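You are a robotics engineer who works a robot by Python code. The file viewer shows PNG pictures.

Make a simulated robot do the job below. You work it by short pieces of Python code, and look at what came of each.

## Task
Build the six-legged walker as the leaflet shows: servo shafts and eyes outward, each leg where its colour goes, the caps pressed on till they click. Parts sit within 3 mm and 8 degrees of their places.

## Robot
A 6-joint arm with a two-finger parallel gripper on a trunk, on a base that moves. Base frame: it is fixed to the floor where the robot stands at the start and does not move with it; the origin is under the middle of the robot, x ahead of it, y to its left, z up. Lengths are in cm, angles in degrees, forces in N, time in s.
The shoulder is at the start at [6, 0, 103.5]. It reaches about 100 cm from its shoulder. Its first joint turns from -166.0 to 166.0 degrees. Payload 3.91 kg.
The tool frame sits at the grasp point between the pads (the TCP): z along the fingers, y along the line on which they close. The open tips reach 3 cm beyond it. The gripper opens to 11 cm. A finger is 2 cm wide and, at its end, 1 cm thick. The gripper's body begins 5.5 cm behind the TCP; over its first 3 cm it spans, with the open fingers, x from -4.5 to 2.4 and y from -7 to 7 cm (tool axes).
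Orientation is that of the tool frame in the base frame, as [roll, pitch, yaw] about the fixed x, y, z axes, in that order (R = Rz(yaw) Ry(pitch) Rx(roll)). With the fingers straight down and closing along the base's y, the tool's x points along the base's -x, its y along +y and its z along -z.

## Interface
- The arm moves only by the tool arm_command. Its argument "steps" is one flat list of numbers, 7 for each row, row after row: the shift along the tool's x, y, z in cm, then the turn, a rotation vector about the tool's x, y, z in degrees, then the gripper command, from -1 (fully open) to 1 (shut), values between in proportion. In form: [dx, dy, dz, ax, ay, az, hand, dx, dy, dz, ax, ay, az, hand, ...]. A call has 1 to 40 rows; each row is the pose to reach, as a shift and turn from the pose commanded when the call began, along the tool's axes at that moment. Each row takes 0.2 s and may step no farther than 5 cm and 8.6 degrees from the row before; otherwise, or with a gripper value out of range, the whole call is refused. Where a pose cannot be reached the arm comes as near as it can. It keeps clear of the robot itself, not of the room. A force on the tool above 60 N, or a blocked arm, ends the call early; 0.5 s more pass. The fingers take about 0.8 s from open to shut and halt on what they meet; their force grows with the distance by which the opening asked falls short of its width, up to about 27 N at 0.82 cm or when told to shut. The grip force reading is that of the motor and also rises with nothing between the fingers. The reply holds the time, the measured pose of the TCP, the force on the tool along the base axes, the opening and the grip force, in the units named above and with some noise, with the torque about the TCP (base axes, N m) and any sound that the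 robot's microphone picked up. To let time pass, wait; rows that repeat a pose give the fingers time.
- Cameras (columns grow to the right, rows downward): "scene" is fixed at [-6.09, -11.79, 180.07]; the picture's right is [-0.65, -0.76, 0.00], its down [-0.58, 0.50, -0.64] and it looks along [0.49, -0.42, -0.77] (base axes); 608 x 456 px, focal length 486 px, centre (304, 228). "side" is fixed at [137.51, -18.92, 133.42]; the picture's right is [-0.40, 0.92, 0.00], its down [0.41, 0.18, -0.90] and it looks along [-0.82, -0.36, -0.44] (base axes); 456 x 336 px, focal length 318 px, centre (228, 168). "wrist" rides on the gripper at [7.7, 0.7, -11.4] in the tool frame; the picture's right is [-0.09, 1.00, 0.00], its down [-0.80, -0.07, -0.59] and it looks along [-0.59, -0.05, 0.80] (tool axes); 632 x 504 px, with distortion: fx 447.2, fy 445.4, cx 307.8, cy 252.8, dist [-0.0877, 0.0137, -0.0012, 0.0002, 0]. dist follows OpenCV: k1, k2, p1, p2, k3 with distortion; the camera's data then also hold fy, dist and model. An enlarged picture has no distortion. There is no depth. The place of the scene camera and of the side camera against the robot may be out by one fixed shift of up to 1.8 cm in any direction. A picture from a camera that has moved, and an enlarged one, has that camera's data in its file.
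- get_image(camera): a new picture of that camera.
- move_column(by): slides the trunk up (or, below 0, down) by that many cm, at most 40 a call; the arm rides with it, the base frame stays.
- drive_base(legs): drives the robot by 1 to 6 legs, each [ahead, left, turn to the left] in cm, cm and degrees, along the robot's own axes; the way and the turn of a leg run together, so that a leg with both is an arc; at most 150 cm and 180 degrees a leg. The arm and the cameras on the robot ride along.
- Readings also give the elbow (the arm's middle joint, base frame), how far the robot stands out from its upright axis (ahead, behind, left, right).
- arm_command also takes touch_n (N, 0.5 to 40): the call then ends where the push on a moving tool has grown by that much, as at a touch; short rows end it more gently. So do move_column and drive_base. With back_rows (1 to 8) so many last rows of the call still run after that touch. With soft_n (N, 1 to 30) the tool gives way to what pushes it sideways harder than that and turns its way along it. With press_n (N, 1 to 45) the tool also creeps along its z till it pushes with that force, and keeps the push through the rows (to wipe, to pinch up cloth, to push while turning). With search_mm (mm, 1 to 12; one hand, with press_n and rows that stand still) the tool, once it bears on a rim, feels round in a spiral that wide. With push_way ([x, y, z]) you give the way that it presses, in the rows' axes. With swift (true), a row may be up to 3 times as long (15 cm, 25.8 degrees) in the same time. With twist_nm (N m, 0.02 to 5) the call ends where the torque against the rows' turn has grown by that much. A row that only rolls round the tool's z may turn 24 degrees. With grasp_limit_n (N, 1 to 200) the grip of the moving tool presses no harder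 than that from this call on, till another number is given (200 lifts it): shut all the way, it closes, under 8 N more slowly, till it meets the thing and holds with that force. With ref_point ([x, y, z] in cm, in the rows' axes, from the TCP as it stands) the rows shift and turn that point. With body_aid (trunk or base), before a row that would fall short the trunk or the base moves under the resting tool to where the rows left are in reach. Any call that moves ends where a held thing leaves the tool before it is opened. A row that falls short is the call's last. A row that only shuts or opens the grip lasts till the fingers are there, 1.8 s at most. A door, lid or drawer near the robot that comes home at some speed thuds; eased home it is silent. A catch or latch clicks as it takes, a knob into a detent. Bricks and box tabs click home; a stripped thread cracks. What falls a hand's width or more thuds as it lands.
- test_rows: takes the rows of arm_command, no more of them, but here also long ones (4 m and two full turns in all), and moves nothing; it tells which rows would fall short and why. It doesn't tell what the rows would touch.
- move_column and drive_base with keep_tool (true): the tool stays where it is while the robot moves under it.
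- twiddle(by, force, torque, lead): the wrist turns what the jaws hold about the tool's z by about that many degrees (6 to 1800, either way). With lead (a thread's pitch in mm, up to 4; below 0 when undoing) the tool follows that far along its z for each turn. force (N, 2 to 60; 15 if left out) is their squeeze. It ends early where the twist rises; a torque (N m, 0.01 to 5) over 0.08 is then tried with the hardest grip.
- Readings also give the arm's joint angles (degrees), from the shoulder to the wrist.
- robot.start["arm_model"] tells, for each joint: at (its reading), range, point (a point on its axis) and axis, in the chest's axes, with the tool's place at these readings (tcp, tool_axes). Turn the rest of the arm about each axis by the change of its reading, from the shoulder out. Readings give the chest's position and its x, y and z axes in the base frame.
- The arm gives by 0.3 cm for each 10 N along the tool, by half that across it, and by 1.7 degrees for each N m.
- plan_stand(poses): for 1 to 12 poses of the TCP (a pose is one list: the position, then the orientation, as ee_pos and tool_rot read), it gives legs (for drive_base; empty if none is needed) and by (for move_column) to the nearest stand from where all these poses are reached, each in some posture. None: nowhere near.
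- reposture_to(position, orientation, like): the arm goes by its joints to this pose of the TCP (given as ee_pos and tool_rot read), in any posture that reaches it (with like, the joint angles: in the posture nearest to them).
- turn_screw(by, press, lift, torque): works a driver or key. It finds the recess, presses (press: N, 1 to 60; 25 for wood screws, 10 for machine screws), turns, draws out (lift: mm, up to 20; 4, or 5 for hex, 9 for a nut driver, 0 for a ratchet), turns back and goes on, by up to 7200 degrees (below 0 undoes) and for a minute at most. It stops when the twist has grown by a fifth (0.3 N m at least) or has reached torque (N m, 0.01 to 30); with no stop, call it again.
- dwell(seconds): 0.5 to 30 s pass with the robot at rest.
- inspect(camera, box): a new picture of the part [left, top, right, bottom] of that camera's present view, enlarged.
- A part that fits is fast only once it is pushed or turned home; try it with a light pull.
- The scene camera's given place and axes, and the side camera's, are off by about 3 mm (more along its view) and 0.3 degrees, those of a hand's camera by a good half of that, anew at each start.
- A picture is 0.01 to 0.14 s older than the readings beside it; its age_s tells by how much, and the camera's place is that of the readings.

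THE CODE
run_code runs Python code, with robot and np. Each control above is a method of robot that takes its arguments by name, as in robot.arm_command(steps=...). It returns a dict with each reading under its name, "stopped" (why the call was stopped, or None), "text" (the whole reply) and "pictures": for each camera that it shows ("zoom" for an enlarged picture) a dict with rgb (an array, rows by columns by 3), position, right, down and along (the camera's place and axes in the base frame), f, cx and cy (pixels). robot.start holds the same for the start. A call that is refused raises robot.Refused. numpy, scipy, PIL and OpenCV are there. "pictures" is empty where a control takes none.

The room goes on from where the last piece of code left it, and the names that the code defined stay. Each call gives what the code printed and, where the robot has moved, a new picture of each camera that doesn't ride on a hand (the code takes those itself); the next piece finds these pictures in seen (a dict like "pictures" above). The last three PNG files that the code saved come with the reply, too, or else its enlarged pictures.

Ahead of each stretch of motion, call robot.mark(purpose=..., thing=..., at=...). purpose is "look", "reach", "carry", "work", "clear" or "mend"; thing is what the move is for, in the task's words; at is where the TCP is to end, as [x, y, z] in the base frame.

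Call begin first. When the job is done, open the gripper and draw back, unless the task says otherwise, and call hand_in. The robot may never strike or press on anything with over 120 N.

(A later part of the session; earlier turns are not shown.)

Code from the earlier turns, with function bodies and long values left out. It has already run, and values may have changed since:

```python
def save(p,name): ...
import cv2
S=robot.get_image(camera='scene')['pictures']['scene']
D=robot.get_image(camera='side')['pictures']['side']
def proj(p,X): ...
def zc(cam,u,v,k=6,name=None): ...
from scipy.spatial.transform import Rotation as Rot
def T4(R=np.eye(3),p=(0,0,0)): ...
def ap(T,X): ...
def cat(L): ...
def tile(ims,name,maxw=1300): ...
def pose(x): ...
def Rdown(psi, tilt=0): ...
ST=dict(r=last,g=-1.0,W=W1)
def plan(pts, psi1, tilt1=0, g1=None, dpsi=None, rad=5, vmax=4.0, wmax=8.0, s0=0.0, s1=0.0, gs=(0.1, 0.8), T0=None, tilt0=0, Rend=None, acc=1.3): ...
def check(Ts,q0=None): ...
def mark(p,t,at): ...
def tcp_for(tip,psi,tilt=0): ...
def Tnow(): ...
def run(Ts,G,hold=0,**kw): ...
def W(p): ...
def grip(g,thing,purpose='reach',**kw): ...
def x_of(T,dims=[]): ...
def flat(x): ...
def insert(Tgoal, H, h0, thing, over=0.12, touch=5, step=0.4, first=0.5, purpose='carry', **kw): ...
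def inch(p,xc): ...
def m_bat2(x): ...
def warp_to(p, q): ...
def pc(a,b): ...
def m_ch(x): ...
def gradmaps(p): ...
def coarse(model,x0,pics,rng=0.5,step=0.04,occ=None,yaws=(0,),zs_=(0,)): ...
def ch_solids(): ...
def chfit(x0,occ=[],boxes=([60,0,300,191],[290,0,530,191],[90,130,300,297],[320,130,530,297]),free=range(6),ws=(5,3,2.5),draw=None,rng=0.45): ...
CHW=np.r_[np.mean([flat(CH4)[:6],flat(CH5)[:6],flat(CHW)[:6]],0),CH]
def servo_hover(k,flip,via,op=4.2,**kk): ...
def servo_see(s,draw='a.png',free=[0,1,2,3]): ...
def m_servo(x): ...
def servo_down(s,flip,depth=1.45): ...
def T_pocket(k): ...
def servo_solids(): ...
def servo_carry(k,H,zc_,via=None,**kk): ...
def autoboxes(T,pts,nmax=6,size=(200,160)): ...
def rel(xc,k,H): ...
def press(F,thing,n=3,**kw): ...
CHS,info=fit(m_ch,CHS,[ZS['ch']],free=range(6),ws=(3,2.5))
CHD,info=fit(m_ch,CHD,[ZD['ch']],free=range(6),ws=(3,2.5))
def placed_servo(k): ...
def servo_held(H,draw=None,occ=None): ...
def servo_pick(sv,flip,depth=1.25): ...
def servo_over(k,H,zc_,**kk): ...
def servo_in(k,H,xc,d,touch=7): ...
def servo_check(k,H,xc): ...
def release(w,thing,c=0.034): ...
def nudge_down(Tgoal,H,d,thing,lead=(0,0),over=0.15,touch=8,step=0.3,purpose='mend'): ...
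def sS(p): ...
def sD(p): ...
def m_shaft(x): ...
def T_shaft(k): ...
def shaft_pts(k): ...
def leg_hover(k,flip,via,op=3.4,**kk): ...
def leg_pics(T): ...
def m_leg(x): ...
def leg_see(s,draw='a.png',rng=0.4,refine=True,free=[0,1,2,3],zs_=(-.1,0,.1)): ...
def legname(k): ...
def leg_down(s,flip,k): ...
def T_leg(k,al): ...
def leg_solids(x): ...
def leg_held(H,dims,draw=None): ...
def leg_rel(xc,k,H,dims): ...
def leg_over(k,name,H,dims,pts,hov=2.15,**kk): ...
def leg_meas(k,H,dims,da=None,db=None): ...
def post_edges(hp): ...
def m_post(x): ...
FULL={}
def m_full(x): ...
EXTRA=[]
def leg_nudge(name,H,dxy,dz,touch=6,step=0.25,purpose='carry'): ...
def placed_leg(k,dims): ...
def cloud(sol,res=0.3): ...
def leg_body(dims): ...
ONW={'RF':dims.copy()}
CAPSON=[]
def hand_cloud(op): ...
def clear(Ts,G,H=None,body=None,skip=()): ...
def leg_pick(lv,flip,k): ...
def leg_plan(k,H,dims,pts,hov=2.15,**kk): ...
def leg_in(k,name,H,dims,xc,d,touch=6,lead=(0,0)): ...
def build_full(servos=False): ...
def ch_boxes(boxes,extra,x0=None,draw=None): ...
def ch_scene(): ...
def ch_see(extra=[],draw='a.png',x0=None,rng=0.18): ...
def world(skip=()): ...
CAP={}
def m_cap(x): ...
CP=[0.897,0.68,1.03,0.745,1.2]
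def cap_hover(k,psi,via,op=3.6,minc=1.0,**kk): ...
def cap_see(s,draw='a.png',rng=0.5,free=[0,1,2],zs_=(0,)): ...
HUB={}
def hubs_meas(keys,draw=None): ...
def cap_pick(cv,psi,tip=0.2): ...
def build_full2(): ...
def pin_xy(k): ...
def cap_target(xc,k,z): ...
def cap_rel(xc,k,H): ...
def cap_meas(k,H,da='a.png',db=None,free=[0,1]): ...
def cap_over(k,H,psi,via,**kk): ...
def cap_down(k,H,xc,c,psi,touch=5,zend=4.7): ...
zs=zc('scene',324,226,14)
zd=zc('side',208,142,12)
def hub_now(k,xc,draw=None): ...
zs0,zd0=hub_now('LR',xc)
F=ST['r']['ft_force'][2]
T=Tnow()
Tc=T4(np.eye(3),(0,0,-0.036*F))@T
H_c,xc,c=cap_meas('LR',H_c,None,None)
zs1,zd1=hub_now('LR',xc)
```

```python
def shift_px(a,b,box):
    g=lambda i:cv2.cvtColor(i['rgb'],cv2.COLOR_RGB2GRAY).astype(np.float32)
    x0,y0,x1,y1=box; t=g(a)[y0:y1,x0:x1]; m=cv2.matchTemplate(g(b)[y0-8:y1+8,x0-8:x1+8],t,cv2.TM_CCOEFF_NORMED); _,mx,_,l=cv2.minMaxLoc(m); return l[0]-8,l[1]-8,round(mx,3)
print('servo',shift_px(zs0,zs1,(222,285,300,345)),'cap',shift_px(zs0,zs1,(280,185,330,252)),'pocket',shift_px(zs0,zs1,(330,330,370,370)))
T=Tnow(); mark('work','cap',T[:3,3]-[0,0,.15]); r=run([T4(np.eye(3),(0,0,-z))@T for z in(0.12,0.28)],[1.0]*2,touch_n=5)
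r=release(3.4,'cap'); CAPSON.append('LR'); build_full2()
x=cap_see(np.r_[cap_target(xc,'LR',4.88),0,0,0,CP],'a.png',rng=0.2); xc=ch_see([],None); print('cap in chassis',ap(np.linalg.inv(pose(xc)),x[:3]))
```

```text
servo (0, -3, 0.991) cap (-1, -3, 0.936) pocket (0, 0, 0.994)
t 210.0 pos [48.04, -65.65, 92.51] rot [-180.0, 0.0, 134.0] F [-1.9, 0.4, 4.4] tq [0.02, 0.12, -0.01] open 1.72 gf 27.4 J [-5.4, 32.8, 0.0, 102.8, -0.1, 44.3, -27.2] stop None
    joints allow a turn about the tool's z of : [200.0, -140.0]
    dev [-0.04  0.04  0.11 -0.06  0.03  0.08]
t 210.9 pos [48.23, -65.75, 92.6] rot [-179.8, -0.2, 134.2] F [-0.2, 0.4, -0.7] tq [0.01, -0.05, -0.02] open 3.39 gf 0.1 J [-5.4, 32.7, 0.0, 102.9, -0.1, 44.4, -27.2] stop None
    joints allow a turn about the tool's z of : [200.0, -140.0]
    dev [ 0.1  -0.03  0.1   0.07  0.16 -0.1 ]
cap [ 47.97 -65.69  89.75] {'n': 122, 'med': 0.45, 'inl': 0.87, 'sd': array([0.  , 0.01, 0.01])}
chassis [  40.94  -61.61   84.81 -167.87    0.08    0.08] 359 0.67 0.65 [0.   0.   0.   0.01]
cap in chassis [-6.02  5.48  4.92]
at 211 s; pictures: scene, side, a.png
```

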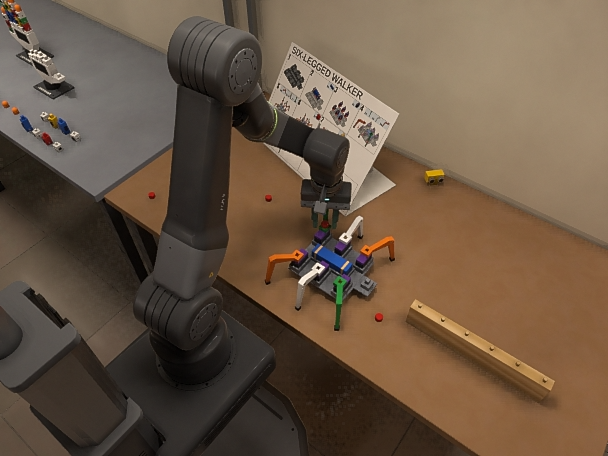

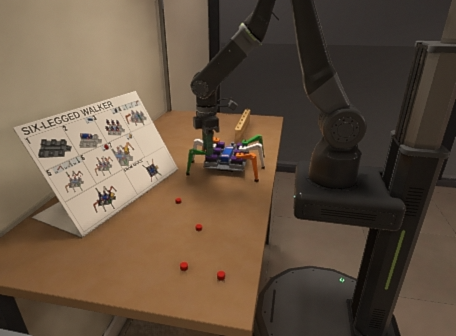

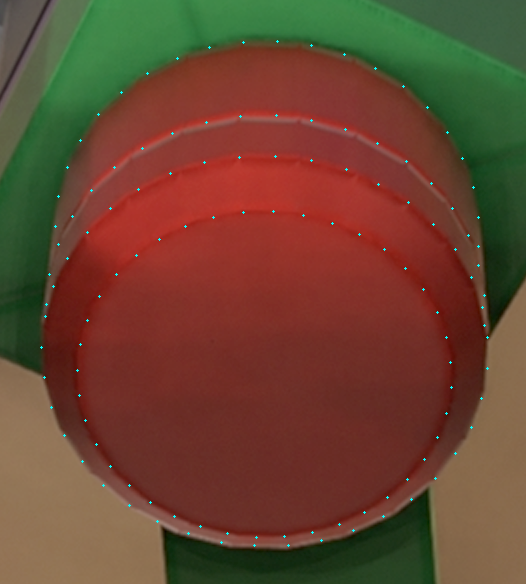

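```python
ZTB=82.3
for k in CAP: CAP[k][2]=82.36
s=cap_hover('c4',115,lambda p0,pt:[(p0[0],p0[1],96.8),(pt[0],pt[1],95.5)],s0=3,vmax=3.8,rad=[2.5,5])
cv=cap_see(s)
```

```text
rows 12 ik err 0.0 q end [-31.  45.  91.   0.  43.  17.] min [-31.  29.  90.  -0.  43. -27.] max [ -6.  45. 102.   0.  53.  17.]
clearance [0.6 0.9 2.3 2.4 3.5 6.  8.8 9.  9.  9.  9.  9. ]
t 214.4 pos [69.91, -64.88, 87.22] rot [-179.8, 0.1, 115.0] F [-0.1, 0.8, 0.3] tq [-0.02, -0.01, -0.04] open 3.61 gf 0.1 J [-30.6, 45.0, 0.0, 91.7, -0.3, 43.2, 17.2] stop None
    joints allow a turn about the tool's z of : [150.0, -190.0]
    dev [ 0.03 -0.03  0.06  0.16 -0.14  0.01]
cap [ 69.71 -64.69  82.25] {'n': 122, 'med': 0.4, 'inl': 0.86, 'sd': array([0.  , 0.01, 0.02])}
at 214 s; pictures: scene, side, a.png
```

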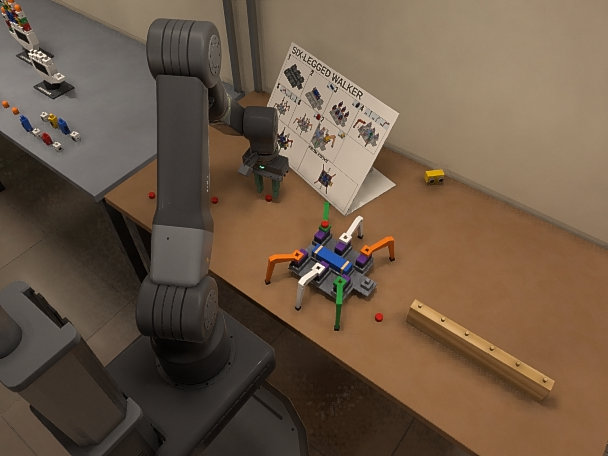

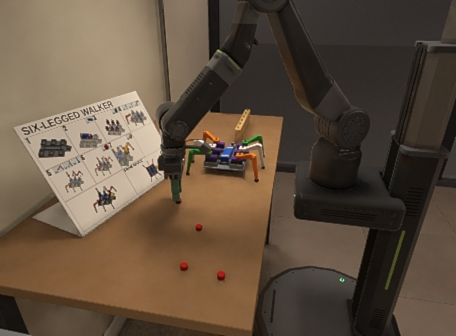

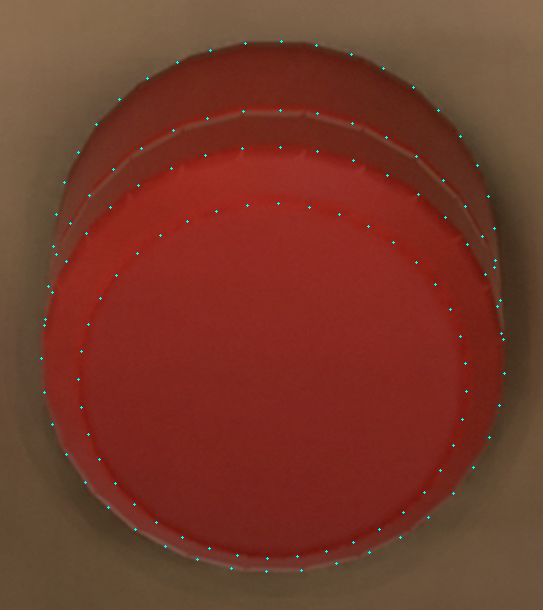

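```python
def cap_down(k,H,xc,c,psi,touch=8,zend=4.5):
    R=Rdown(psi); T0=Tnow(); z=c[2]
    def at(z): return T4(R,cap_target(xc,k,z)-R@H[:3,3])
    T1=at(z-0.3); dl=np.linalg.inv(T0)@T1
    Ts=[T0@T4(Rot.from_rotvec(Rot.from_matrix(dl[:3,:3]).as_rotvec()*0.8).as_matrix(),dl[:3,3]*[.8,.8,.45]),T1]
    Ts+=[at(v) for v in np.linspace(z-0.3,zend,int(np.ceil((z-0.3-zend)/0.25))+1)[1:]]
    mark('work','cap',at(4.88)[:3,3]); r=run(Ts,[ST['g']]*len(Ts),touch_n=touch); ST['heard']=r.get('heard'); return cap_meas(k,H,None,'b.png')
H_c=cap_pick(cv,115,tip=0.27)
H_c,xc,c=cap_over('LM',H_c,102,lambda p0,pt:[(p0[0],p0[1],96.8),(pt[0],pt[1],96.8)],vmax=3.8,rad=[5,2.5])
if np.hypot(c[0],c[1])<0.35: H_c,xc,c=cap_down('LM',H_c,xc,c,102)
```

```text
t 216.3 pos [69.71, -65.06, 85.24] rot [-180.0, -0.3, 115.0] F [-0.9, -0.4, -0.1] tq [0.0, 0.04, -0.01] open 3.42 gf 0.1 J [-30.2, 47.4, 0.0, 91.8, 0.1, 41.0, 16.6] stop None
    joints allow a turn about the tool's z of : [150.0, -190.0]
    dev [-0.1  -0.23  0.07  0.03  0.32  0.  ]
cap [ 69.71 -64.76  82.3 ] {'n': 119, 'med': 0.46, 'inl': 0.91, 'sd': array([0.  , 0.01, 0.01])}
H open [0.19 0.13 2.89]
t 216.9 pos [69.71, -65.07, 85.25] rot [179.9, 0.1, 115.0] F [0.0, 0.2, 0.3] tq [0.02, -0.01, 0.0] open 1.7 gf 27.2 J [-30.2, 47.3, 0.0, 92.0, 0.2, 40.5, 16.5] stop None
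    mean force : [0.06, -0.03, -0.18]
    joints allow a turn about the tool's z of : [150.0, -190.0]
    dev [-0.01 -0.04  0.02 -0.12 -0.44  0.04]
cap [ 69.53 -64.84  82.31] {'n': 91, 'med': 0.46, 'inl': 0.89, 'sd': array([0., 0.])}
H [ 0.23 -0.06  2.89]
rows 14 ik err 0.0 q end [  3.  32. 100.   0.  47.  -4.] min [-30.  29.  90.   0.  42.  -4.] max [  3.  46. 100.   0.  55.  18.]
clearance [9.  9.  9.  9.  9.  8.5 5.4 3.  2.8 2.7 2.8 2.5 1.1 0.4]
t 220.6 pos [42.27, -67.0, 93.82] rot [180.0, -0.2, 101.8] F [0.3, 0.1, 0.0] tq [0.03, -0.01, 0.0] open 1.68 gf 27.1 J [3.0, 32.1, 0.0, 100.9, 0.0, 47.1, -3.3] stop None
    joints allow a turn about the tool's z of : [170.0, -170.0]
    dev [-0.02  0.28 -0.09  0.    0.15  0.21]
cap [ 42.16 -66.68  90.92] {'n': 88, 'med': 0.43, 'inl': 0.98, 'sd': array([0., 0.])}
chassis [  40.99  -61.54   84.93 -167.93    0.08    0.08] 481 0.59 0.75 [0.   0.   0.   0.01]
H [ 0.23 -0.06  2.89] rel chassis [-0.03 -0.28  5.98] rel tool [0.28 0.03 5.98]
t 222.3 pos [42.42, -67.28, 93.33] rot [-179.9, -0.1, 101.9] F [-0.3, -0.3, 2.1] tq [0.0, 0.0, 0.03] open 1.68 gf 27.6 J [2.8, 33.0, 0.0, 100.5, -0.1, 46.5, -3.1] stop stopped in row 6: the force on the tool changed by as much as was asked; the commanded pose now lies on the row's line, as far along as the tool got
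    joints allow a turn about the tool's z of : [170.0, -170.0]
    stopped in row 6 : the force on the tool changed by as much as was asked; the commanded pose now lies on the row's line, as far along as the tool got
cap [ 42.29 -67.06  90.42] {'n': 89, 'med': 0.47, 'inl': 0.96, 'sd': array([0., 0.])}
chassis [  40.98  -61.54   84.91 -167.84    0.08    0.08] 484 0.43 0.77 [0.   0.   0.   0.01]
H [ 0.23 -0.06  2.89] rel chassis [-0.07  0.13  5.5 ] rel tool [-0.13  0.07  5.5 ]
at 222 s; pictures: scene, side, a.png, b.png
```

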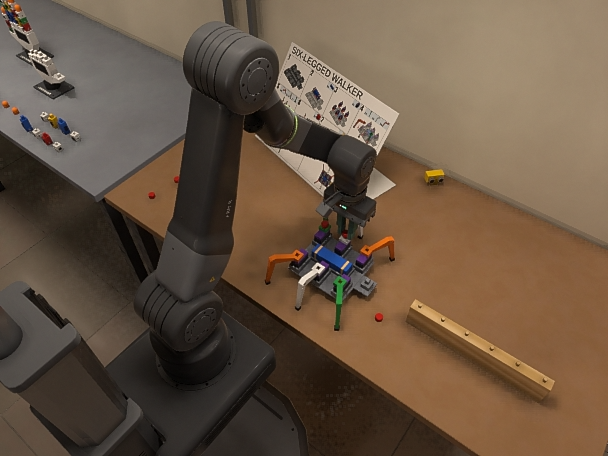

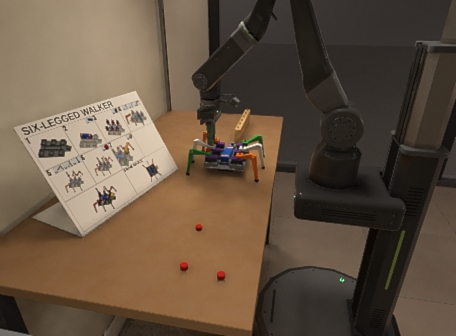

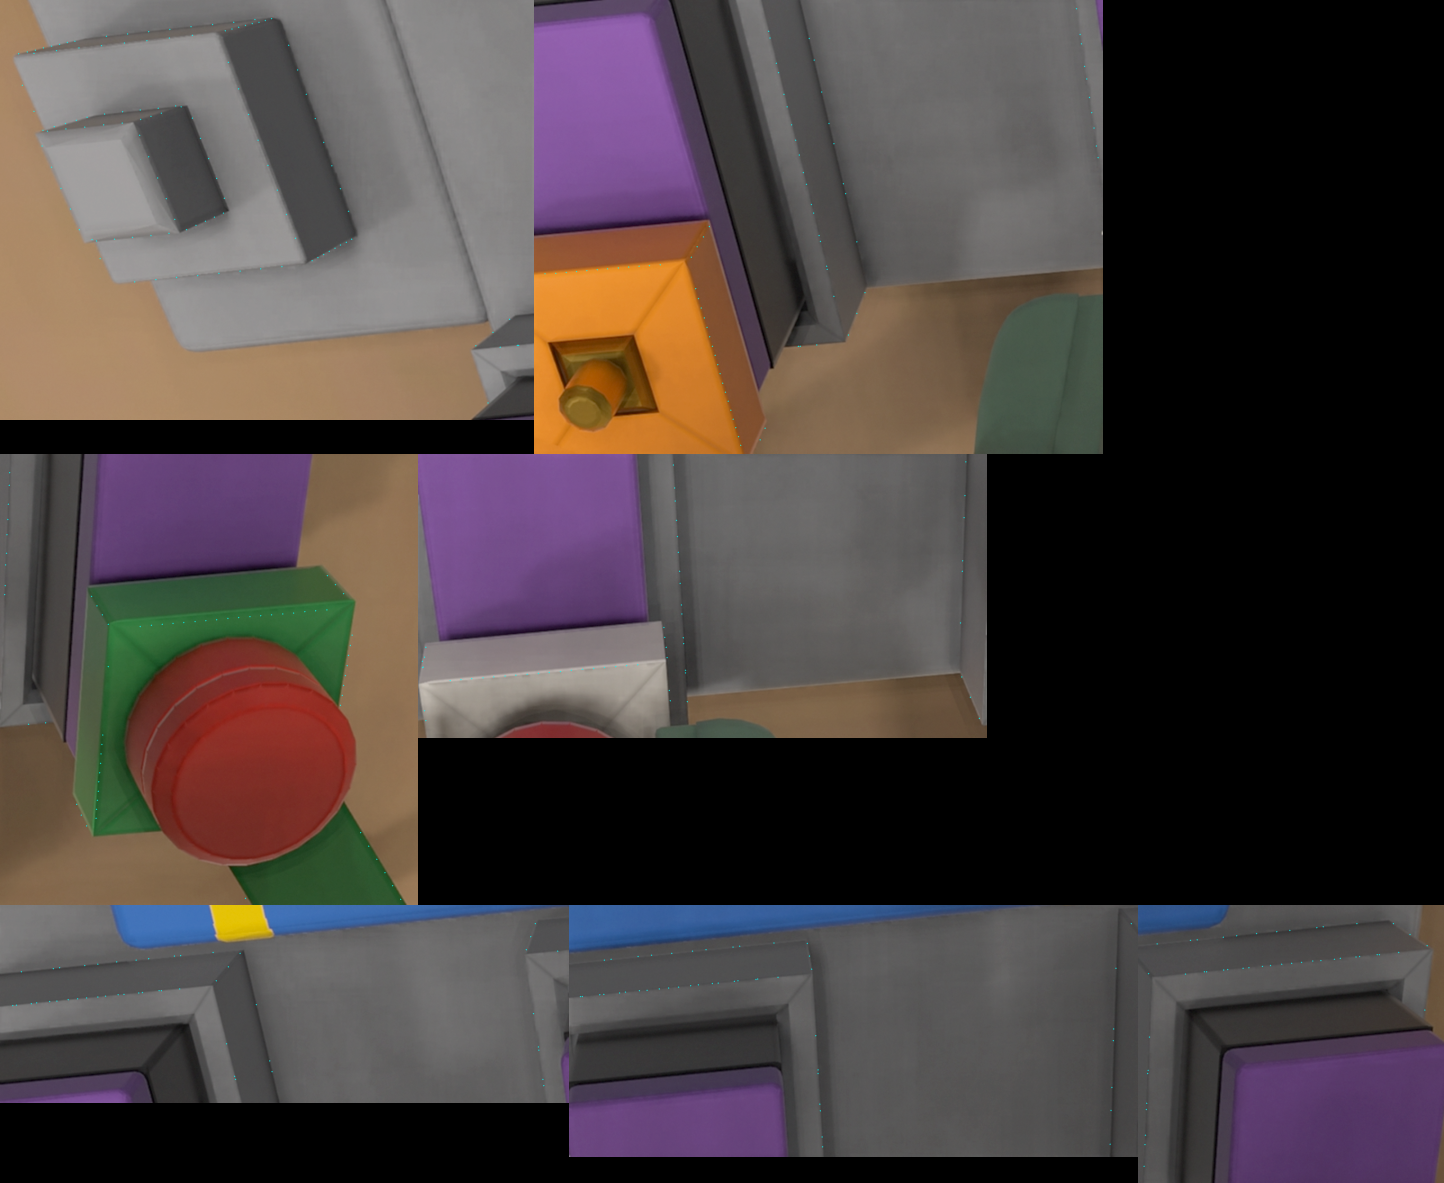

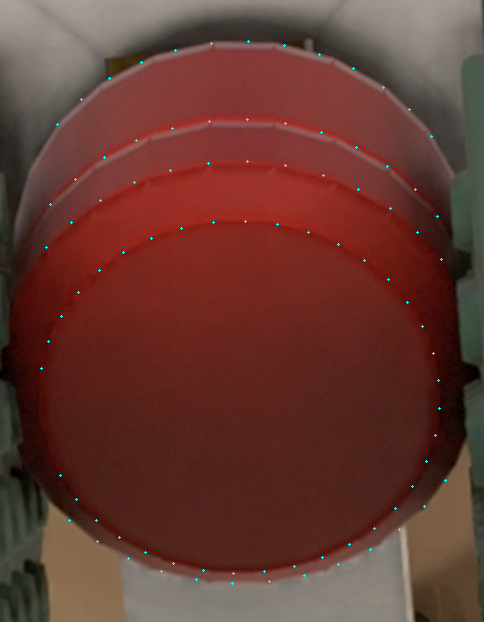

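```python
def cap_nudge(k,H,xc,c,gain=0.9,touch=8):
    T=Tnow(); sft=-gain*(pose(flat(xc))[:3,:3]@np.array([c[0],c[1],0])); dz=c[2]-4.5; n=int(np.ceil(dz/0.25))
    Ts=[T4(np.eye(3),sft*0.7+[0,0,0.08])@T,T4(np.eye(3),sft)@T]+[T4(np.eye(3),sft-[0,0,z])@T for z in np.linspace(0,dz,n+1)[1:]]
    mark('mend','cap',Ts[-1][:3,3]+[0,0,.38]); r=run(Ts,[ST['g']]*len(Ts),touch_n=touch); ST['heard']=r.get('heard'); return cap_meas(k,H,None,'b.png')
H_c,xc,c=cap_nudge('LM',H_c,xc,c)
```

```text
t 224.3 pos [42.24, -67.02, 92.78] rot [179.9, 0.2, 102.0] F [-2.5, 0.3, 2.5] tq [0.03, 0.08, 0.01] open 1.68 gf 26.9 J [3.1, 33.5, 0.0, 101.1, 0.1, 45.2, -3.5] stop stopped in row 7: the force on the tool changed by as much as was asked; the commanded pose now lies on the row's line, as far along as the tool got
    joints allow a turn about the tool's z of : [170.0, -170.0]
    heard : snap
    stopped in row 7 : the force on the tool changed by as much as was asked; the commanded pose now lies on the row's line, as far along as the tool got
cap [ 42.2  -66.89  89.92] {'n': 88, 'med': 0.46, 'inl': 0.83, 'sd': array([0., 0.])}
chassis [  41.01  -61.5    85.   -167.82    0.08    0.08] 463 0.4 0.78 [0.   0.   0.   0.01]
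H [ 0.22 -0.06  2.89] rel chassis [ 0.01 -0.02  4.91] rel tool [ 0.02 -0.01  4.91]
at 224 s; pictures: scene, side, b.png
```

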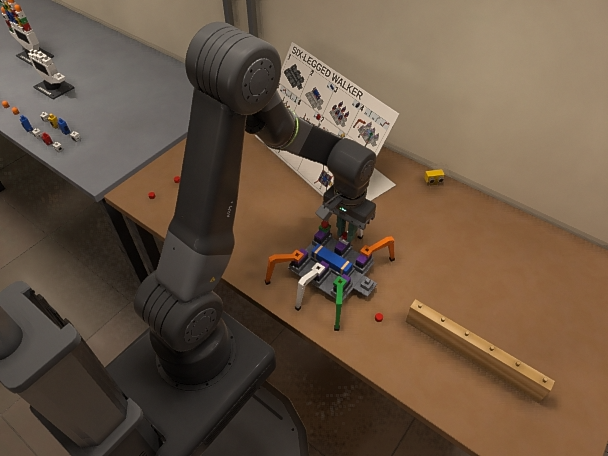

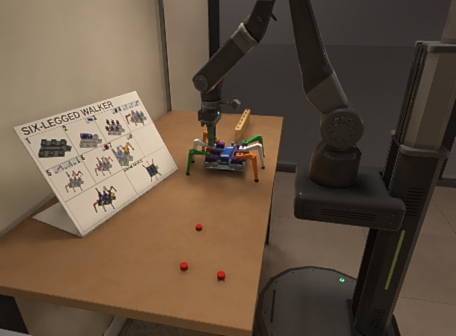

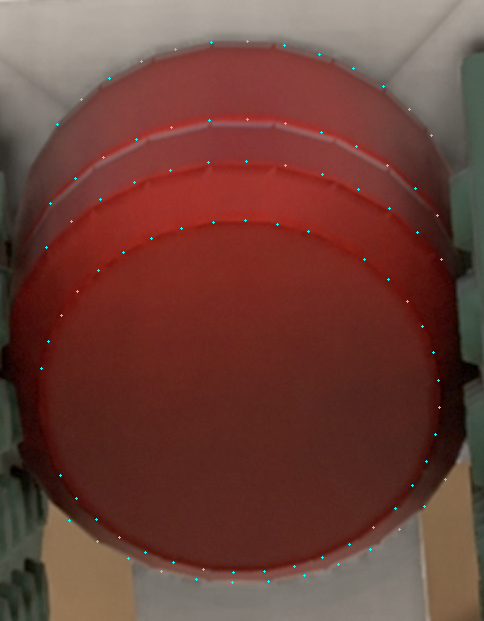

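```python
def cap_down(k,H,xc,c,psi,touch=8,zend=4.5,gain=0.72):
    R=Rdown(psi); T0=Tnow(); z=c[2]; res=(1-gain)*(pose(flat(xc))[:3,:3]@np.array([c[0],c[1],0]))
    def at(z): return T4(R,cap_target(xc,k,z)+res-R@H[:3,3])
    T1=at(z-0.3); dl=np.linalg.inv(T0)@T1
    Ts=[T0@T4(Rot.from_rotvec(Rot.from_matrix(dl[:3,:3]).as_rotvec()*0.8).as_matrix(),dl[:3,3]*[.8,.8,.45]),T1]
    Ts+=[at(v) for v in np.linspace(z-0.3,zend,int(np.ceil((z-0.3-zend)/0.25))+1)[1:]]
    mark('work','cap',at(4.88)[:3,3]); r=run(Ts,[ST['g']]*len(Ts),touch_n=touch); ST['heard']=r.get('heard'); return cap_meas(k,H,None,'b.png')
r=release(3.4,'cap'); CAPSON.append('LM'); build_full2()
s=cap_hover('c3',86,lambda p0,pt:[(p0[0],p0[1],97),(pt[0],pt[1],95.5)],s0=3,vmax=4,rad=[2.5,5])
cv=cap_see(s)
```

```text
t 224.9 pos [42.18, -67.15, 92.78] rot [179.9, 0.1, 102.0] F [-0.5, -0.1, 0.7] tq [-0.02, 0.02, -0.02] open 3.38 gf 0.1 J [3.2, 33.5, 0.0, 101.0, 0.1, 45.4, -3.7] stop None
    joints allow a turn about the tool's z of : [170.0, -170.0]
    dev [-0.12 -0.02 -0.04  0.02  0.12 -0.01]
rows 16 ik err 0.0 q end [-49.  44.  96.  -0.  41.  64.] min [-49.  27.  95.  -0.  41.  -4.] max [  3.  44. 104.   0.  51.  64.]
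clearance [0.7 1.2 2.6 2.9 2.8 4.2 7.4 9.  9.  9.  9.  9.  9.  9.  9.  9. ]
t 229.2 pos [79.0, -53.28, 87.34] rot [-180.0, 0.0, 86.4] F [0.1, 0.0, -0.2] tq [0.01, 0.04, -0.01] open 3.58 gf 0.1 J [-48.6, 43.2, 0.0, 95.9, -0.1, 40.8, 63.8] stop None
    joints allow a turn about the tool's z of : [100.0, -230.0]
    dev [ 0.11 -0.01  0.07  0.06 -0.04 -0.45]
cap [ 78.68 -53.06  82.29] {'n': 120, 'med': 0.49, 'inl': 0.86, 'sd': array([0.  , 0.01, 0.01])}
at 229 s; pictures: scene, side, a.png
```

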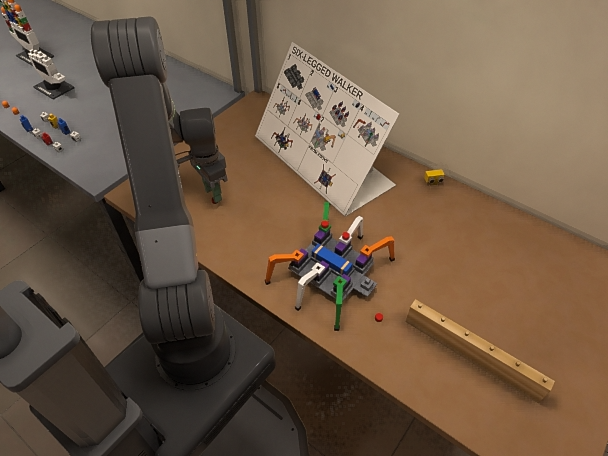

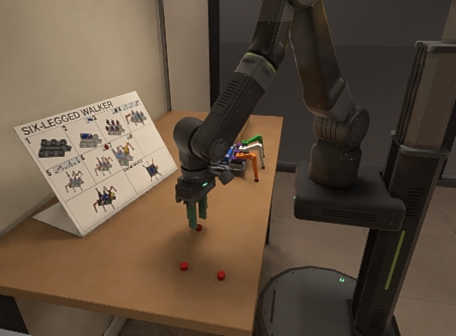

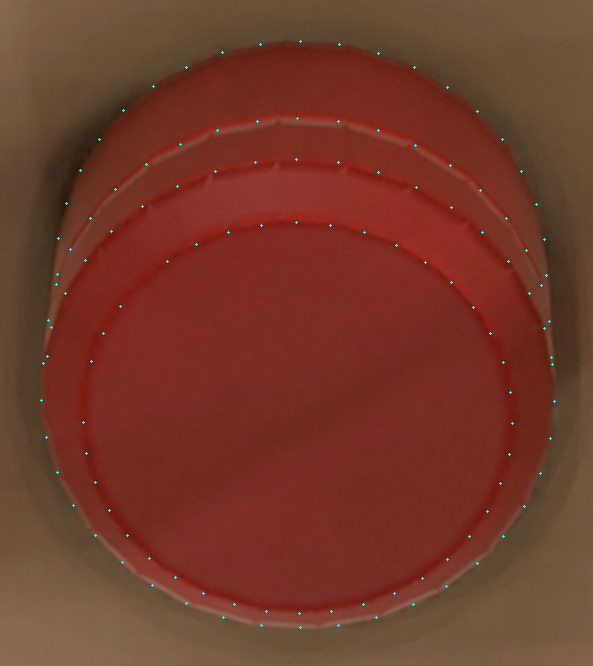

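```python
def cap_pick(cv,psi,tip=0.27):
    g=tcp_for((cv[0],cv[1],cv[2]+tip),psi); p0=Tnow()[:3,3]
    Ts,G=plan([(g[0],g[1],p0[2]-0.8),g],psi,rad=0.6,s1=0.8,vmax=0.8,acc=0.5); mark('reach','cap',g)
    r=run(Ts,G,touch_n=4)
    c2=cap_see(cv,None,rng=0.3); Ho=np.linalg.inv(Tnow())@pose(c2); print('H open',Ho[:3,3])
    if abs(Ho[1,3])>0.35 or abs(Ho[0,3]-0.1)>0.4: raise Exception('off')
    r=grip(1.0,'cap')
    if not 1.5<r['opening']<1.9: raise Exception('grip')
    Ho[1,3]=-0.06; x=x_of(Tnow()@Ho,CP); c3=cap_see(x,'b.png',rng=0.2,free=[0,1]); H=np.linalg.inv(Tnow())@pose(c3); print('H',H[:3,3]); return H
def cap_meas(k,H,da=None,db=None,free=[0,1]):
    c3=cap_see(x_of(Tnow()@H,CP),db,rng=0.1,free=free); H=np.linalg.inv(Tnow())@pose(c3)
    xc=ch_see([('T',Tnow()@H,[('c',0,0,1.0,-0.05,1.25)])],draw=da); c,ct=cap_rel(xc,k,H); print('H',H[:3,3],'rel chassis',c,'rel tool',ct); return H,xc,c
H_c=cap_pick(cv,86)
H_c,xc,c=cap_over('LF',H_c,70,lambda p0,pt:[(p0[0],p0[1],97),(pt[0],pt[1],97)],vmax=4,rad=[5,2.2],acc=0.9)
if np.hypot(c[0],c[1])<0.35: H_c,xc,c=cap_down('LF',H_c,xc,c,70)
```

```text
t 230.6 pos [78.52, -53.18, 85.15] rot [-179.9, 0.1, 85.9] F [0.0, -0.3, 0.0] tq [0.0, 0.02, -0.01] open 3.58 gf 0.1 J [-48.5, 45.5, 0.0, 96.7, -0.1, 37.8, 64.2] stop None
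    joints allow a turn about the tool's z of : [100.0, -230.0]
    dev [-0.14 -0.01 -0.05  0.11 -0.06  0.06]
cap [ 78.72 -53.05  82.28] {'n': 122, 'med': 0.48, 'inl': 0.86, 'sd': array([0.  , 0.01, 0.01])}
H open [0.12 0.08 2.86]
t 231.4 pos [78.55, -53.15, 85.17] rot [-179.8, 0.1, 85.9] F [-0.4, 0.1, -0.1] tq [-0.01, -0.04, 0.0] open 1.73 gf 27.2 J [-48.5, 45.5, 0.0, 96.6, -0.1, 37.9, 64.2] stop None
    mean force : [0.01, -0.04, 0.32]
    joints allow a turn about the tool's z of : [100.0, -230.0]
    dev [-0.04  0.03 -0.    0.14 -0.02  0.03]
cap [ 78.56 -53.08  82.28] {'n': 88, 'med': 0.54, 'inl': 0.81, 'sd': array([0., 0.])}
H [ 0.07 -0.06  2.86]
rows 19 ik err 0.0 q end [11. 34. 98.  0. 48. 20.] min [-48.  25.  95.  -0.  39.  20.] max [ 11.  45. 105.   0.  53.  65.]
clearance [9.  9.  9.  9.  9.  9.  9.  9.  9.  8.4 5.1 3.3 3.  3.  3.  3.2 2.3 1.  0.4]
t 236.3 pos [36.22, -68.18, 93.71] rot [179.9, -0.3, 70.0] F [0.7, 0.4, 0.0] tq [0.03, -0.01, 0.01] open 1.73 gf 27.5 J [11.2, 33.9, 0.0, 98.0, 0.3, 48.3, 20.0] stop None
    joints allow a turn about the tool's z of : [150.0, -190.0]
    dev [-0.05  0.09 -0.13 -0.1   0.22 -0.03]
cap [ 36.22 -68.12  90.95] {'n': 92, 'med': 0.56, 'inl': 0.9, 'sd': array([0., 0.])}
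chassis [  40.95  -61.58   85.   -167.95    0.08    0.08] 403 0.56 0.77 [0.   0.   0.   0.01]
H [ 0.06 -0.06  2.86] rel chassis [-0.03 -0.06  5.95] rel tool [ 0.07 -0.01  5.95]
t 238.4 pos [36.3, -68.13, 92.72] rot [179.8, -0.2, 70.1] F [0.3, -1.3, -0.5] tq [-0.03, -0.03, 0.02] open 1.73 gf 26.6 J [11.3, 34.9, 0.0, 98.3, 0.4, 46.7, 19.8] stop stopped in row 7: the force on the tool changed by as much as was asked; the commanded pose now lies on the row's line, as far along as the tool got
    joints allow a turn about the tool's z of : [150.0, -190.0]
    heard : snap
    stopped in row 7 : the force on the tool changed by as much as was asked; the commanded pose now lies on the row's line, as far along as the tool got
cap [ 36.22 -68.05  89.87] {'n': 92, 'med': 0.51, 'inl': 0.93, 'sd': array([0., 0.])}
chassis [  41.    -61.46   84.94 -167.86    0.08    0.08] 380 0.58 0.74 [0.   0.   0.   0.01]
H [ 0.06 -0.06  2.86] rel chassis [ 0.04 -0.03  4.93] rel tool [-0.   -0.05  4.93]
at 238 s; pictures: scene, side, b.png
```

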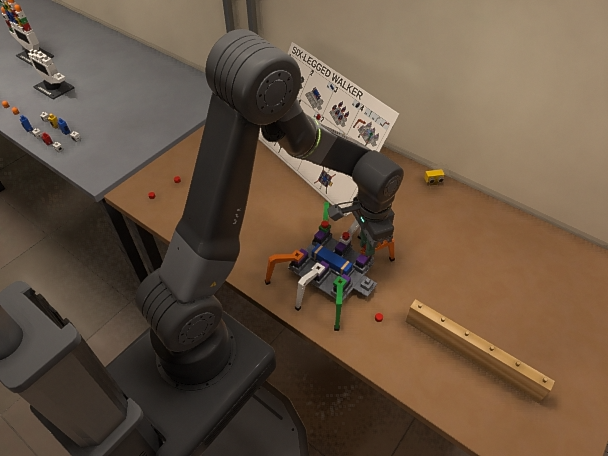

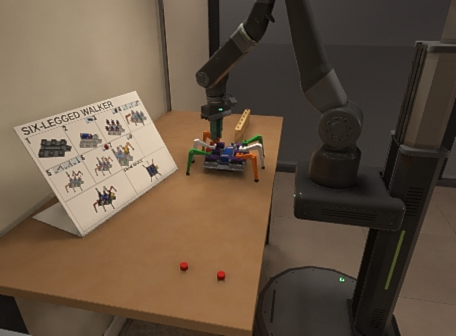

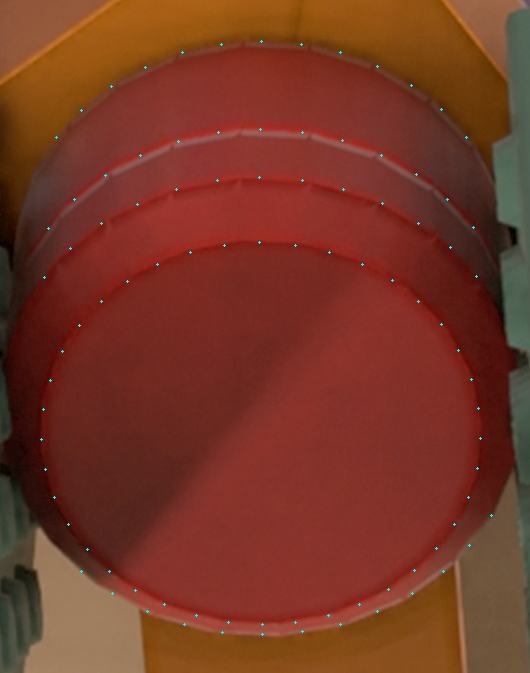

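```python
r=release(3.4,'cap'); CAPSON.append('LF'); build_full2()
for k in('c1','c2'): CAP[k][:2]+=[-0.08,0.05]
s=cap_hover('c2',80,lambda p0,pt:[(p0[0],p0[1],97.2),(pt[0],pt[1],95.5)],s0=3,vmax=4.4,rad=[2.5,5],op=3.4)
cv=cap_see(s)
```

```text
t 239.2 pos [36.18, -68.08, 92.6] rot [179.8, -0.3, 70.0] F [-0.4, 0.1, -0.6] tq [-0.02, 0.01, -0.05] open 3.41 gf 0.1 J [11.4, 35.0, 0.0, 98.4, 0.4, 46.7, 19.8] stop None
    mean force : [0.63, -0.76, 0.32]
    joints allow a turn about the tool's z of : [150.0, -190.0]
    dev [-0.06  0.04 -0.17 -0.02  0.09  0.04]
rows 19 ik err 0.0 q end [-59.  51.  78.  -0.  51.  80.] min [-59.  26.  77.  -0.  49.  20.] max [ 11.  51. 104.   0.  59.  80.]
clearance [0.7 1.4 2.8 3.1 3.1 3.1 5.  8.7 9.  9.  9.  9.  9.  9.  9.  9.  9.  9.  9. ]
t 244.1 pos [92.36, -49.73, 87.06] rot [-179.6, 0.3, 79.6] F [0.1, 0.7, 0.2] tq [0.02, 0.0, 0.0] open 3.41 gf 0.1 J [-58.7, 51.4, 0.0, 77.8, -0.4, 51.0, 80.8] stop None
    joints allow a turn about the tool's z of : [90.0, -250.0]
    dev [ 0.12 -0.16 -0.15  0.34 -0.27  0.38]
cap [ 92.38 -49.42  82.25] {'n': 121, 'med': 0.5, 'inl': 0.79, 'sd': array([0.  , 0.01, 0.02])}
at 244 s; pictures: scene, side, a.png
```

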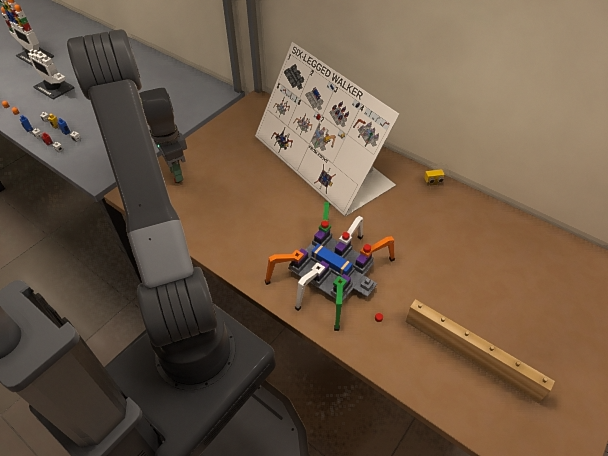

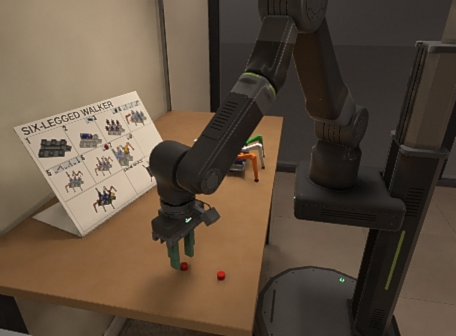

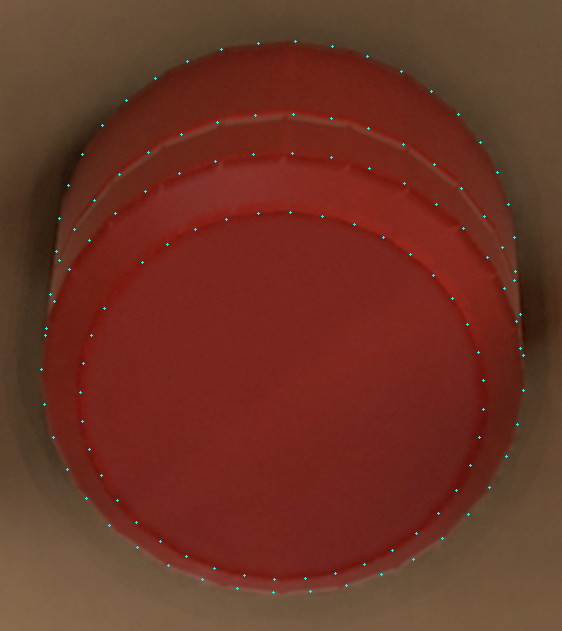

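```python
H_c=cap_pick(cv,80)
H_c,xc,c=cap_over('RR',H_c,70,lambda p0,pt:[(p0[0],p0[1],97),(pt[0],pt[1],97)],vmax=4.2,rad=[5,2.2],acc=0.9)
save(ST['W'],'c.png')
if np.hypot(c[0],c[1])<0.35: H_c,xc,c=cap_down('RR',H_c,xc,c,70)
```

```text
t 245.4 pos [92.31, -49.53, 85.09] rot [179.9, 0.1, 80.1] F [-0.1, -0.4, -0.3] tq [-0.02, 0.0, 0.0] open 3.41 gf 0.1 J [-58.7, 53.0, 0.0, 78.6, 0.0, 48.0, 80.1] stop None
    joints allow a turn about the tool's z of : [90.0, -250.0]
    dev [-0.09 -0.11 -0.03 -0.11 -0.14 -0.13]
cap [ 92.39 -49.38  82.26] {'n': 120, 'med': 0.53, 'inl': 0.86, 'sd': array([0.  , 0.01, 0.02])}
H open [0.21 0.01 2.84]
t 246.2 pos [92.33, -49.5, 85.11] rot [179.9, 0.1, 80.1] F [0.0, -0.5, -0.4] tq [-0.01, -0.03, -0.01] open 1.66 gf 27.1 J [-58.7, 53.1, 0.0, 78.5, 0.0, 48.1, 80.1] stop None
    mean force : [0.04, -0.42, -0.15]
    joints allow a turn about the tool's z of : [90.0, -250.0]
    dev [-0.03 -0.03  0.01 -0.02 -0.06 -0.07]
cap [ 92.3  -49.41  82.27] {'n': 84, 'med': 0.53, 'inl': 0.82, 'sd': array([0., 0.])}
H [ 0.18 -0.06  2.84]
rows 19 ik err 0.0 q end [ -7.  21. 119.   0.  39.  38.] min [-59.  17.  77.  -0.  39.  38.] max [ -7.  52. 119.   0.  60.  81.]
clearance [9.  9.  9.  9.  9.  9.  9.  9.  9.  9.  9.  9.  7.8 4.9 3.6 3.5 2.3 1.  0.4]
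t 250.9 pos [45.75, -55.6, 93.84] rot [179.9, -0.2, 70.2] F [-0.2, -0.1, 0.0] tq [-0.02, 0.0, 0.0] open 1.66 gf 27.1 J [-6.6, 21.6, 0.0, 119.1, 0.2, 39.3, 37.7] stop None
    joints allow a turn about the tool's z of : [130.0, -210.0]
    dev [-0.06 -0.41 -0.08 -0.11  0.12 -0.19]
cap [ 45.68 -55.37  90.93] {'n': 84, 'med': 0.49, 'inl': 0.86, 'sd': array([0., 0.])}
chassis [  40.9   -61.6    84.95 -167.91    0.08    0.08] 320 0.48 0.78 [0.   0.   0.   0.01]
H [ 0.17 -0.06  2.84] rel chassis [0.05 0.36 5.98] rel tool [-0.33  0.15  5.98]
at 251 s; pictures: scene, side, b.png, c.png
```

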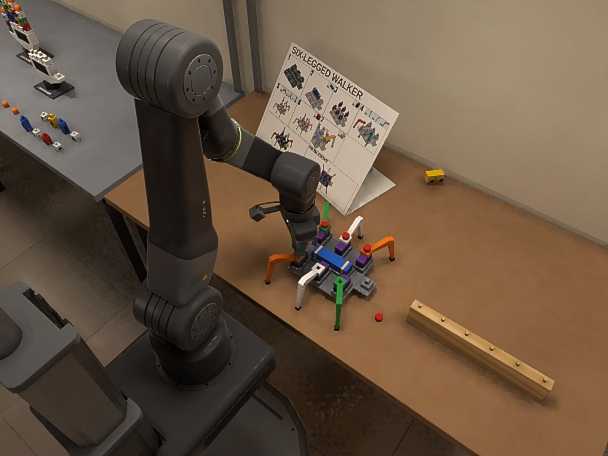

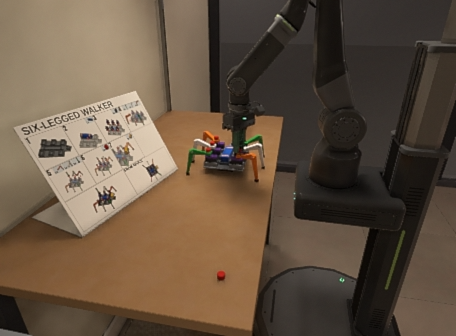

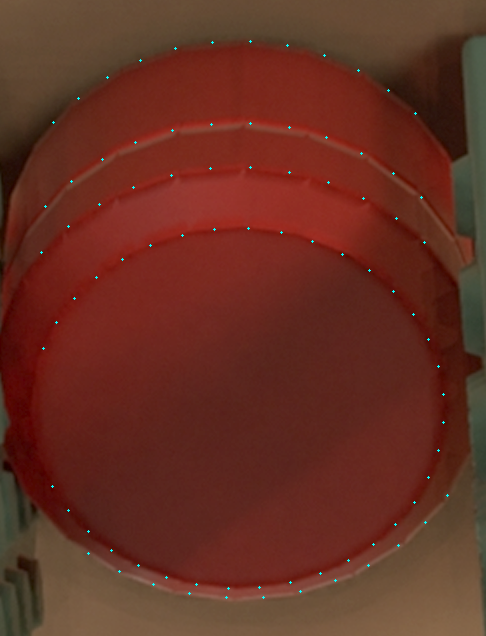

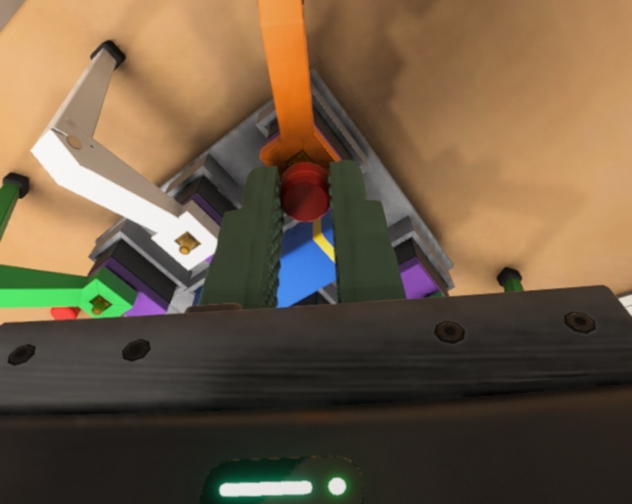

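```python
def cap_centre(k,H,xc,c,psi,gain=0.87,z=5.78):
    R=Rdown(psi); T0=Tnow(); res=(1-gain)*(pose(flat(xc))[:3,:3]@np.array([c[0],c[1],0])); T1=T4(R,cap_target(xc,k,z)+res-R@H[:3,3]); dl=np.linalg.inv(T0)@T1
    Ts=[T0@T4(Rot.from_rotvec(Rot.from_matrix(dl[:3,:3]).as_rotvec()*f).as_matrix(),dl[:3,3]*f) for f in(0.55,0.9,1)]
    mark('carry','cap',T1[:3,3]); run(Ts,[ST['g']]*3); return cap_meas(k,H)
def cap_press(k,H,xc,c,gain=0.8,touch=8):
    T=Tnow(); sft=-gain*(pose(flat(xc))[:3,:3]@np.array([c[0],c[1],0])); dz=c[2]-4.5; n=int(np.ceil(dz/0.25))
    Ts=[T4(np.eye(3),sft-[0,0,0.06])@T]+[T4(np.eye(3),sft-[0,0,z])@T for z in np.linspace(0,dz,n+1)[1:]]
    mark('work','cap',Ts[-1][:3,3]+[0,0,.38]); r=run(Ts,[ST['g']]*len(Ts),touch_n=touch); ST['heard']=r.get('heard'); return cap_meas(k,H,None,'b.png')
def cap_finish(k,H,xc,c,psi):
    if np.hypot(c[0],c[1])>0.6: raise Exception('far')
    if np.hypot(c[0],c[1])>0.17:
        H,xc,c=cap_centre(k,H,xc,c,psi); return cap_press(k,H,xc,c)
    return cap_down(k,H,xc,c,psi,gain=0.8)
H_c,xc,c=cap_finish('RR',H_c,xc,c,70)
```

```text
t 251.8 pos [45.7, -55.11, 93.56] rot [179.9, -0.2, 70.2] F [-0.9, -0.1, -0.5] tq [0.0, -0.03, 0.0] open 1.66 gf 27.0 J [-6.8, 21.6, 0.0, 119.9, 0.2, 38.6, 37.8] stop None
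    joints allow a turn about the tool's z of : [130.0, -210.0]
    dev [ 0.05  0.16 -0.08 -0.11  0.2  -0.2 ]
cap [ 45.69 -54.97  90.7 ] {'n': 85, 'med': 0.45, 'inl': 0.86, 'sd': array([0., 0.])}
chassis [  40.93  -61.64   84.96 -168.13    0.08    0.08] 270 0.48 0.75 [0.   0.   0.   0.01]
H [ 0.18 -0.06  2.84] rel chassis [-0.01 -0.09  5.73] rel tool [ 0.08 -0.04  5.73]
t 253.7 pos [45.73, -55.03, 92.64] rot [179.9, -0.2, 70.2] F [-0.5, 0.2, 0.9] tq [-0.05, -0.02, -0.02] open 1.66 gf 26.7 J [-6.7, 22.9, 0.0, 120.3, 0.2, 36.7, 37.8] stop stopped in row 6: the force on the tool changed by as much as was asked; the commanded pose now lies on the row's line, as far along as the tool got
    joints allow a turn about the tool's z of : [130.0, -210.0]
    heard : snap
    stopped in row 6 : the force on the tool changed by as much as was asked; the commanded pose now lies on the row's line, as far along as the tool got
cap [ 45.76 -54.87  89.85] {'n': 84, 'med': 0.51, 'inl': 0.92, 'sd': array([0., 0.])}
chassis [  41.02  -61.53   84.86 -167.95    0.08    0.08] 283 0.64 0.73 [0.   0.   0.01 0.01]
H [ 0.17 -0.06  2.84] rel chassis [ 0.   -0.06  4.99] rel tool [ 0.05 -0.03  4.99]
at 254 s; pictures: scene, side, b.png
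```

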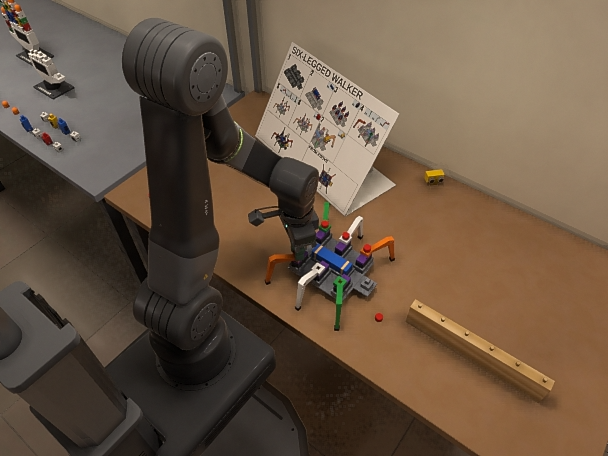

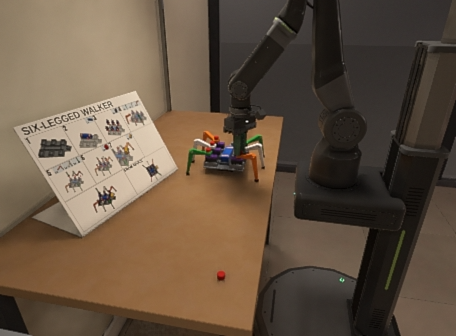

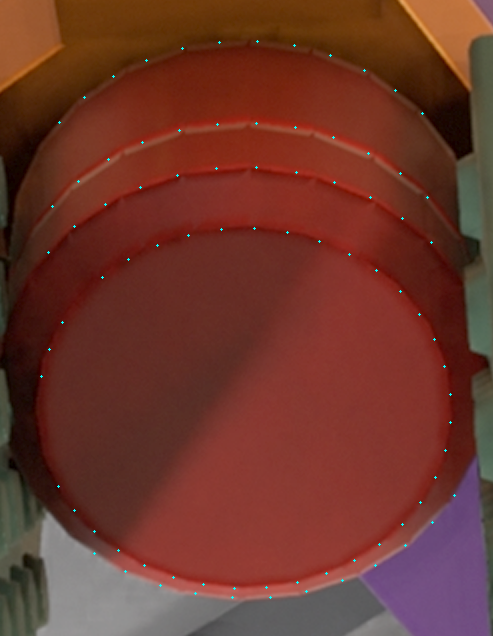

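```python
r=release(3.4,'cap'); CAPSON.append('RR'); build_full2()
s=cap_hover('c1',90,lambda p0,pt:[(p0[0],p0[1],97.6),(pt[0],pt[1],95.5)],s0=3,vmax=4.4,rad=[2.2,5],op=3.4)
cv=cap_see(s)
```

```text
t 254.4 pos [45.73, -54.98, 92.59] rot [179.9, 0.0, 69.7] F [0.3, 0.0, -0.5] tq [0.0, -0.02, 0.0] open 3.38 gf 0.1 J [-6.8, 23.0, 0.0, 120.4, 0.2, 36.6, 38.3] stop None
    mean force : [0.0, -0.37, 0.68]
    joints allow a turn about the tool's z of : [130.0, -210.0]
    dev [-0.01  0.06 -0.11  0.05 -0.09  0.45]
rows 17 ik err 0.0 q end [-67.  48.  86.   0.  46.  79.] min [-67.  15.  85.   0.  39.  38.] max [ -7.  48. 120.   0.  55.  79.]
clearance [0.7 1.3 3.  3.3 5.2 8.4 9.  9.  9.  9.  9.  9.  9.  9.  9.  9.  9. ]
t 258.9 pos [91.42, -41.02, 87.11] rot [-180.0, -0.1, 89.9] F [0.0, -0.4, 0.4] tq [0.05, -0.02, -0.01] open 3.38 gf 0.1 J [-67.4, 47.5, 0.0, 86.3, 0.0, 46.1, 79.0] stop None
    joints allow a turn about the tool's z of : [90.0, -250.0]
    dev [-0.03 -0.05 -0.1   0.02  0.06  0.16]
cap [ 91.57 -40.87  82.29] {'n': 119, 'med': 0.51, 'inl': 0.86, 'sd': array([0.  , 0.01, 0.02])}
at 259 s; pictures: scene, side, a.png
```

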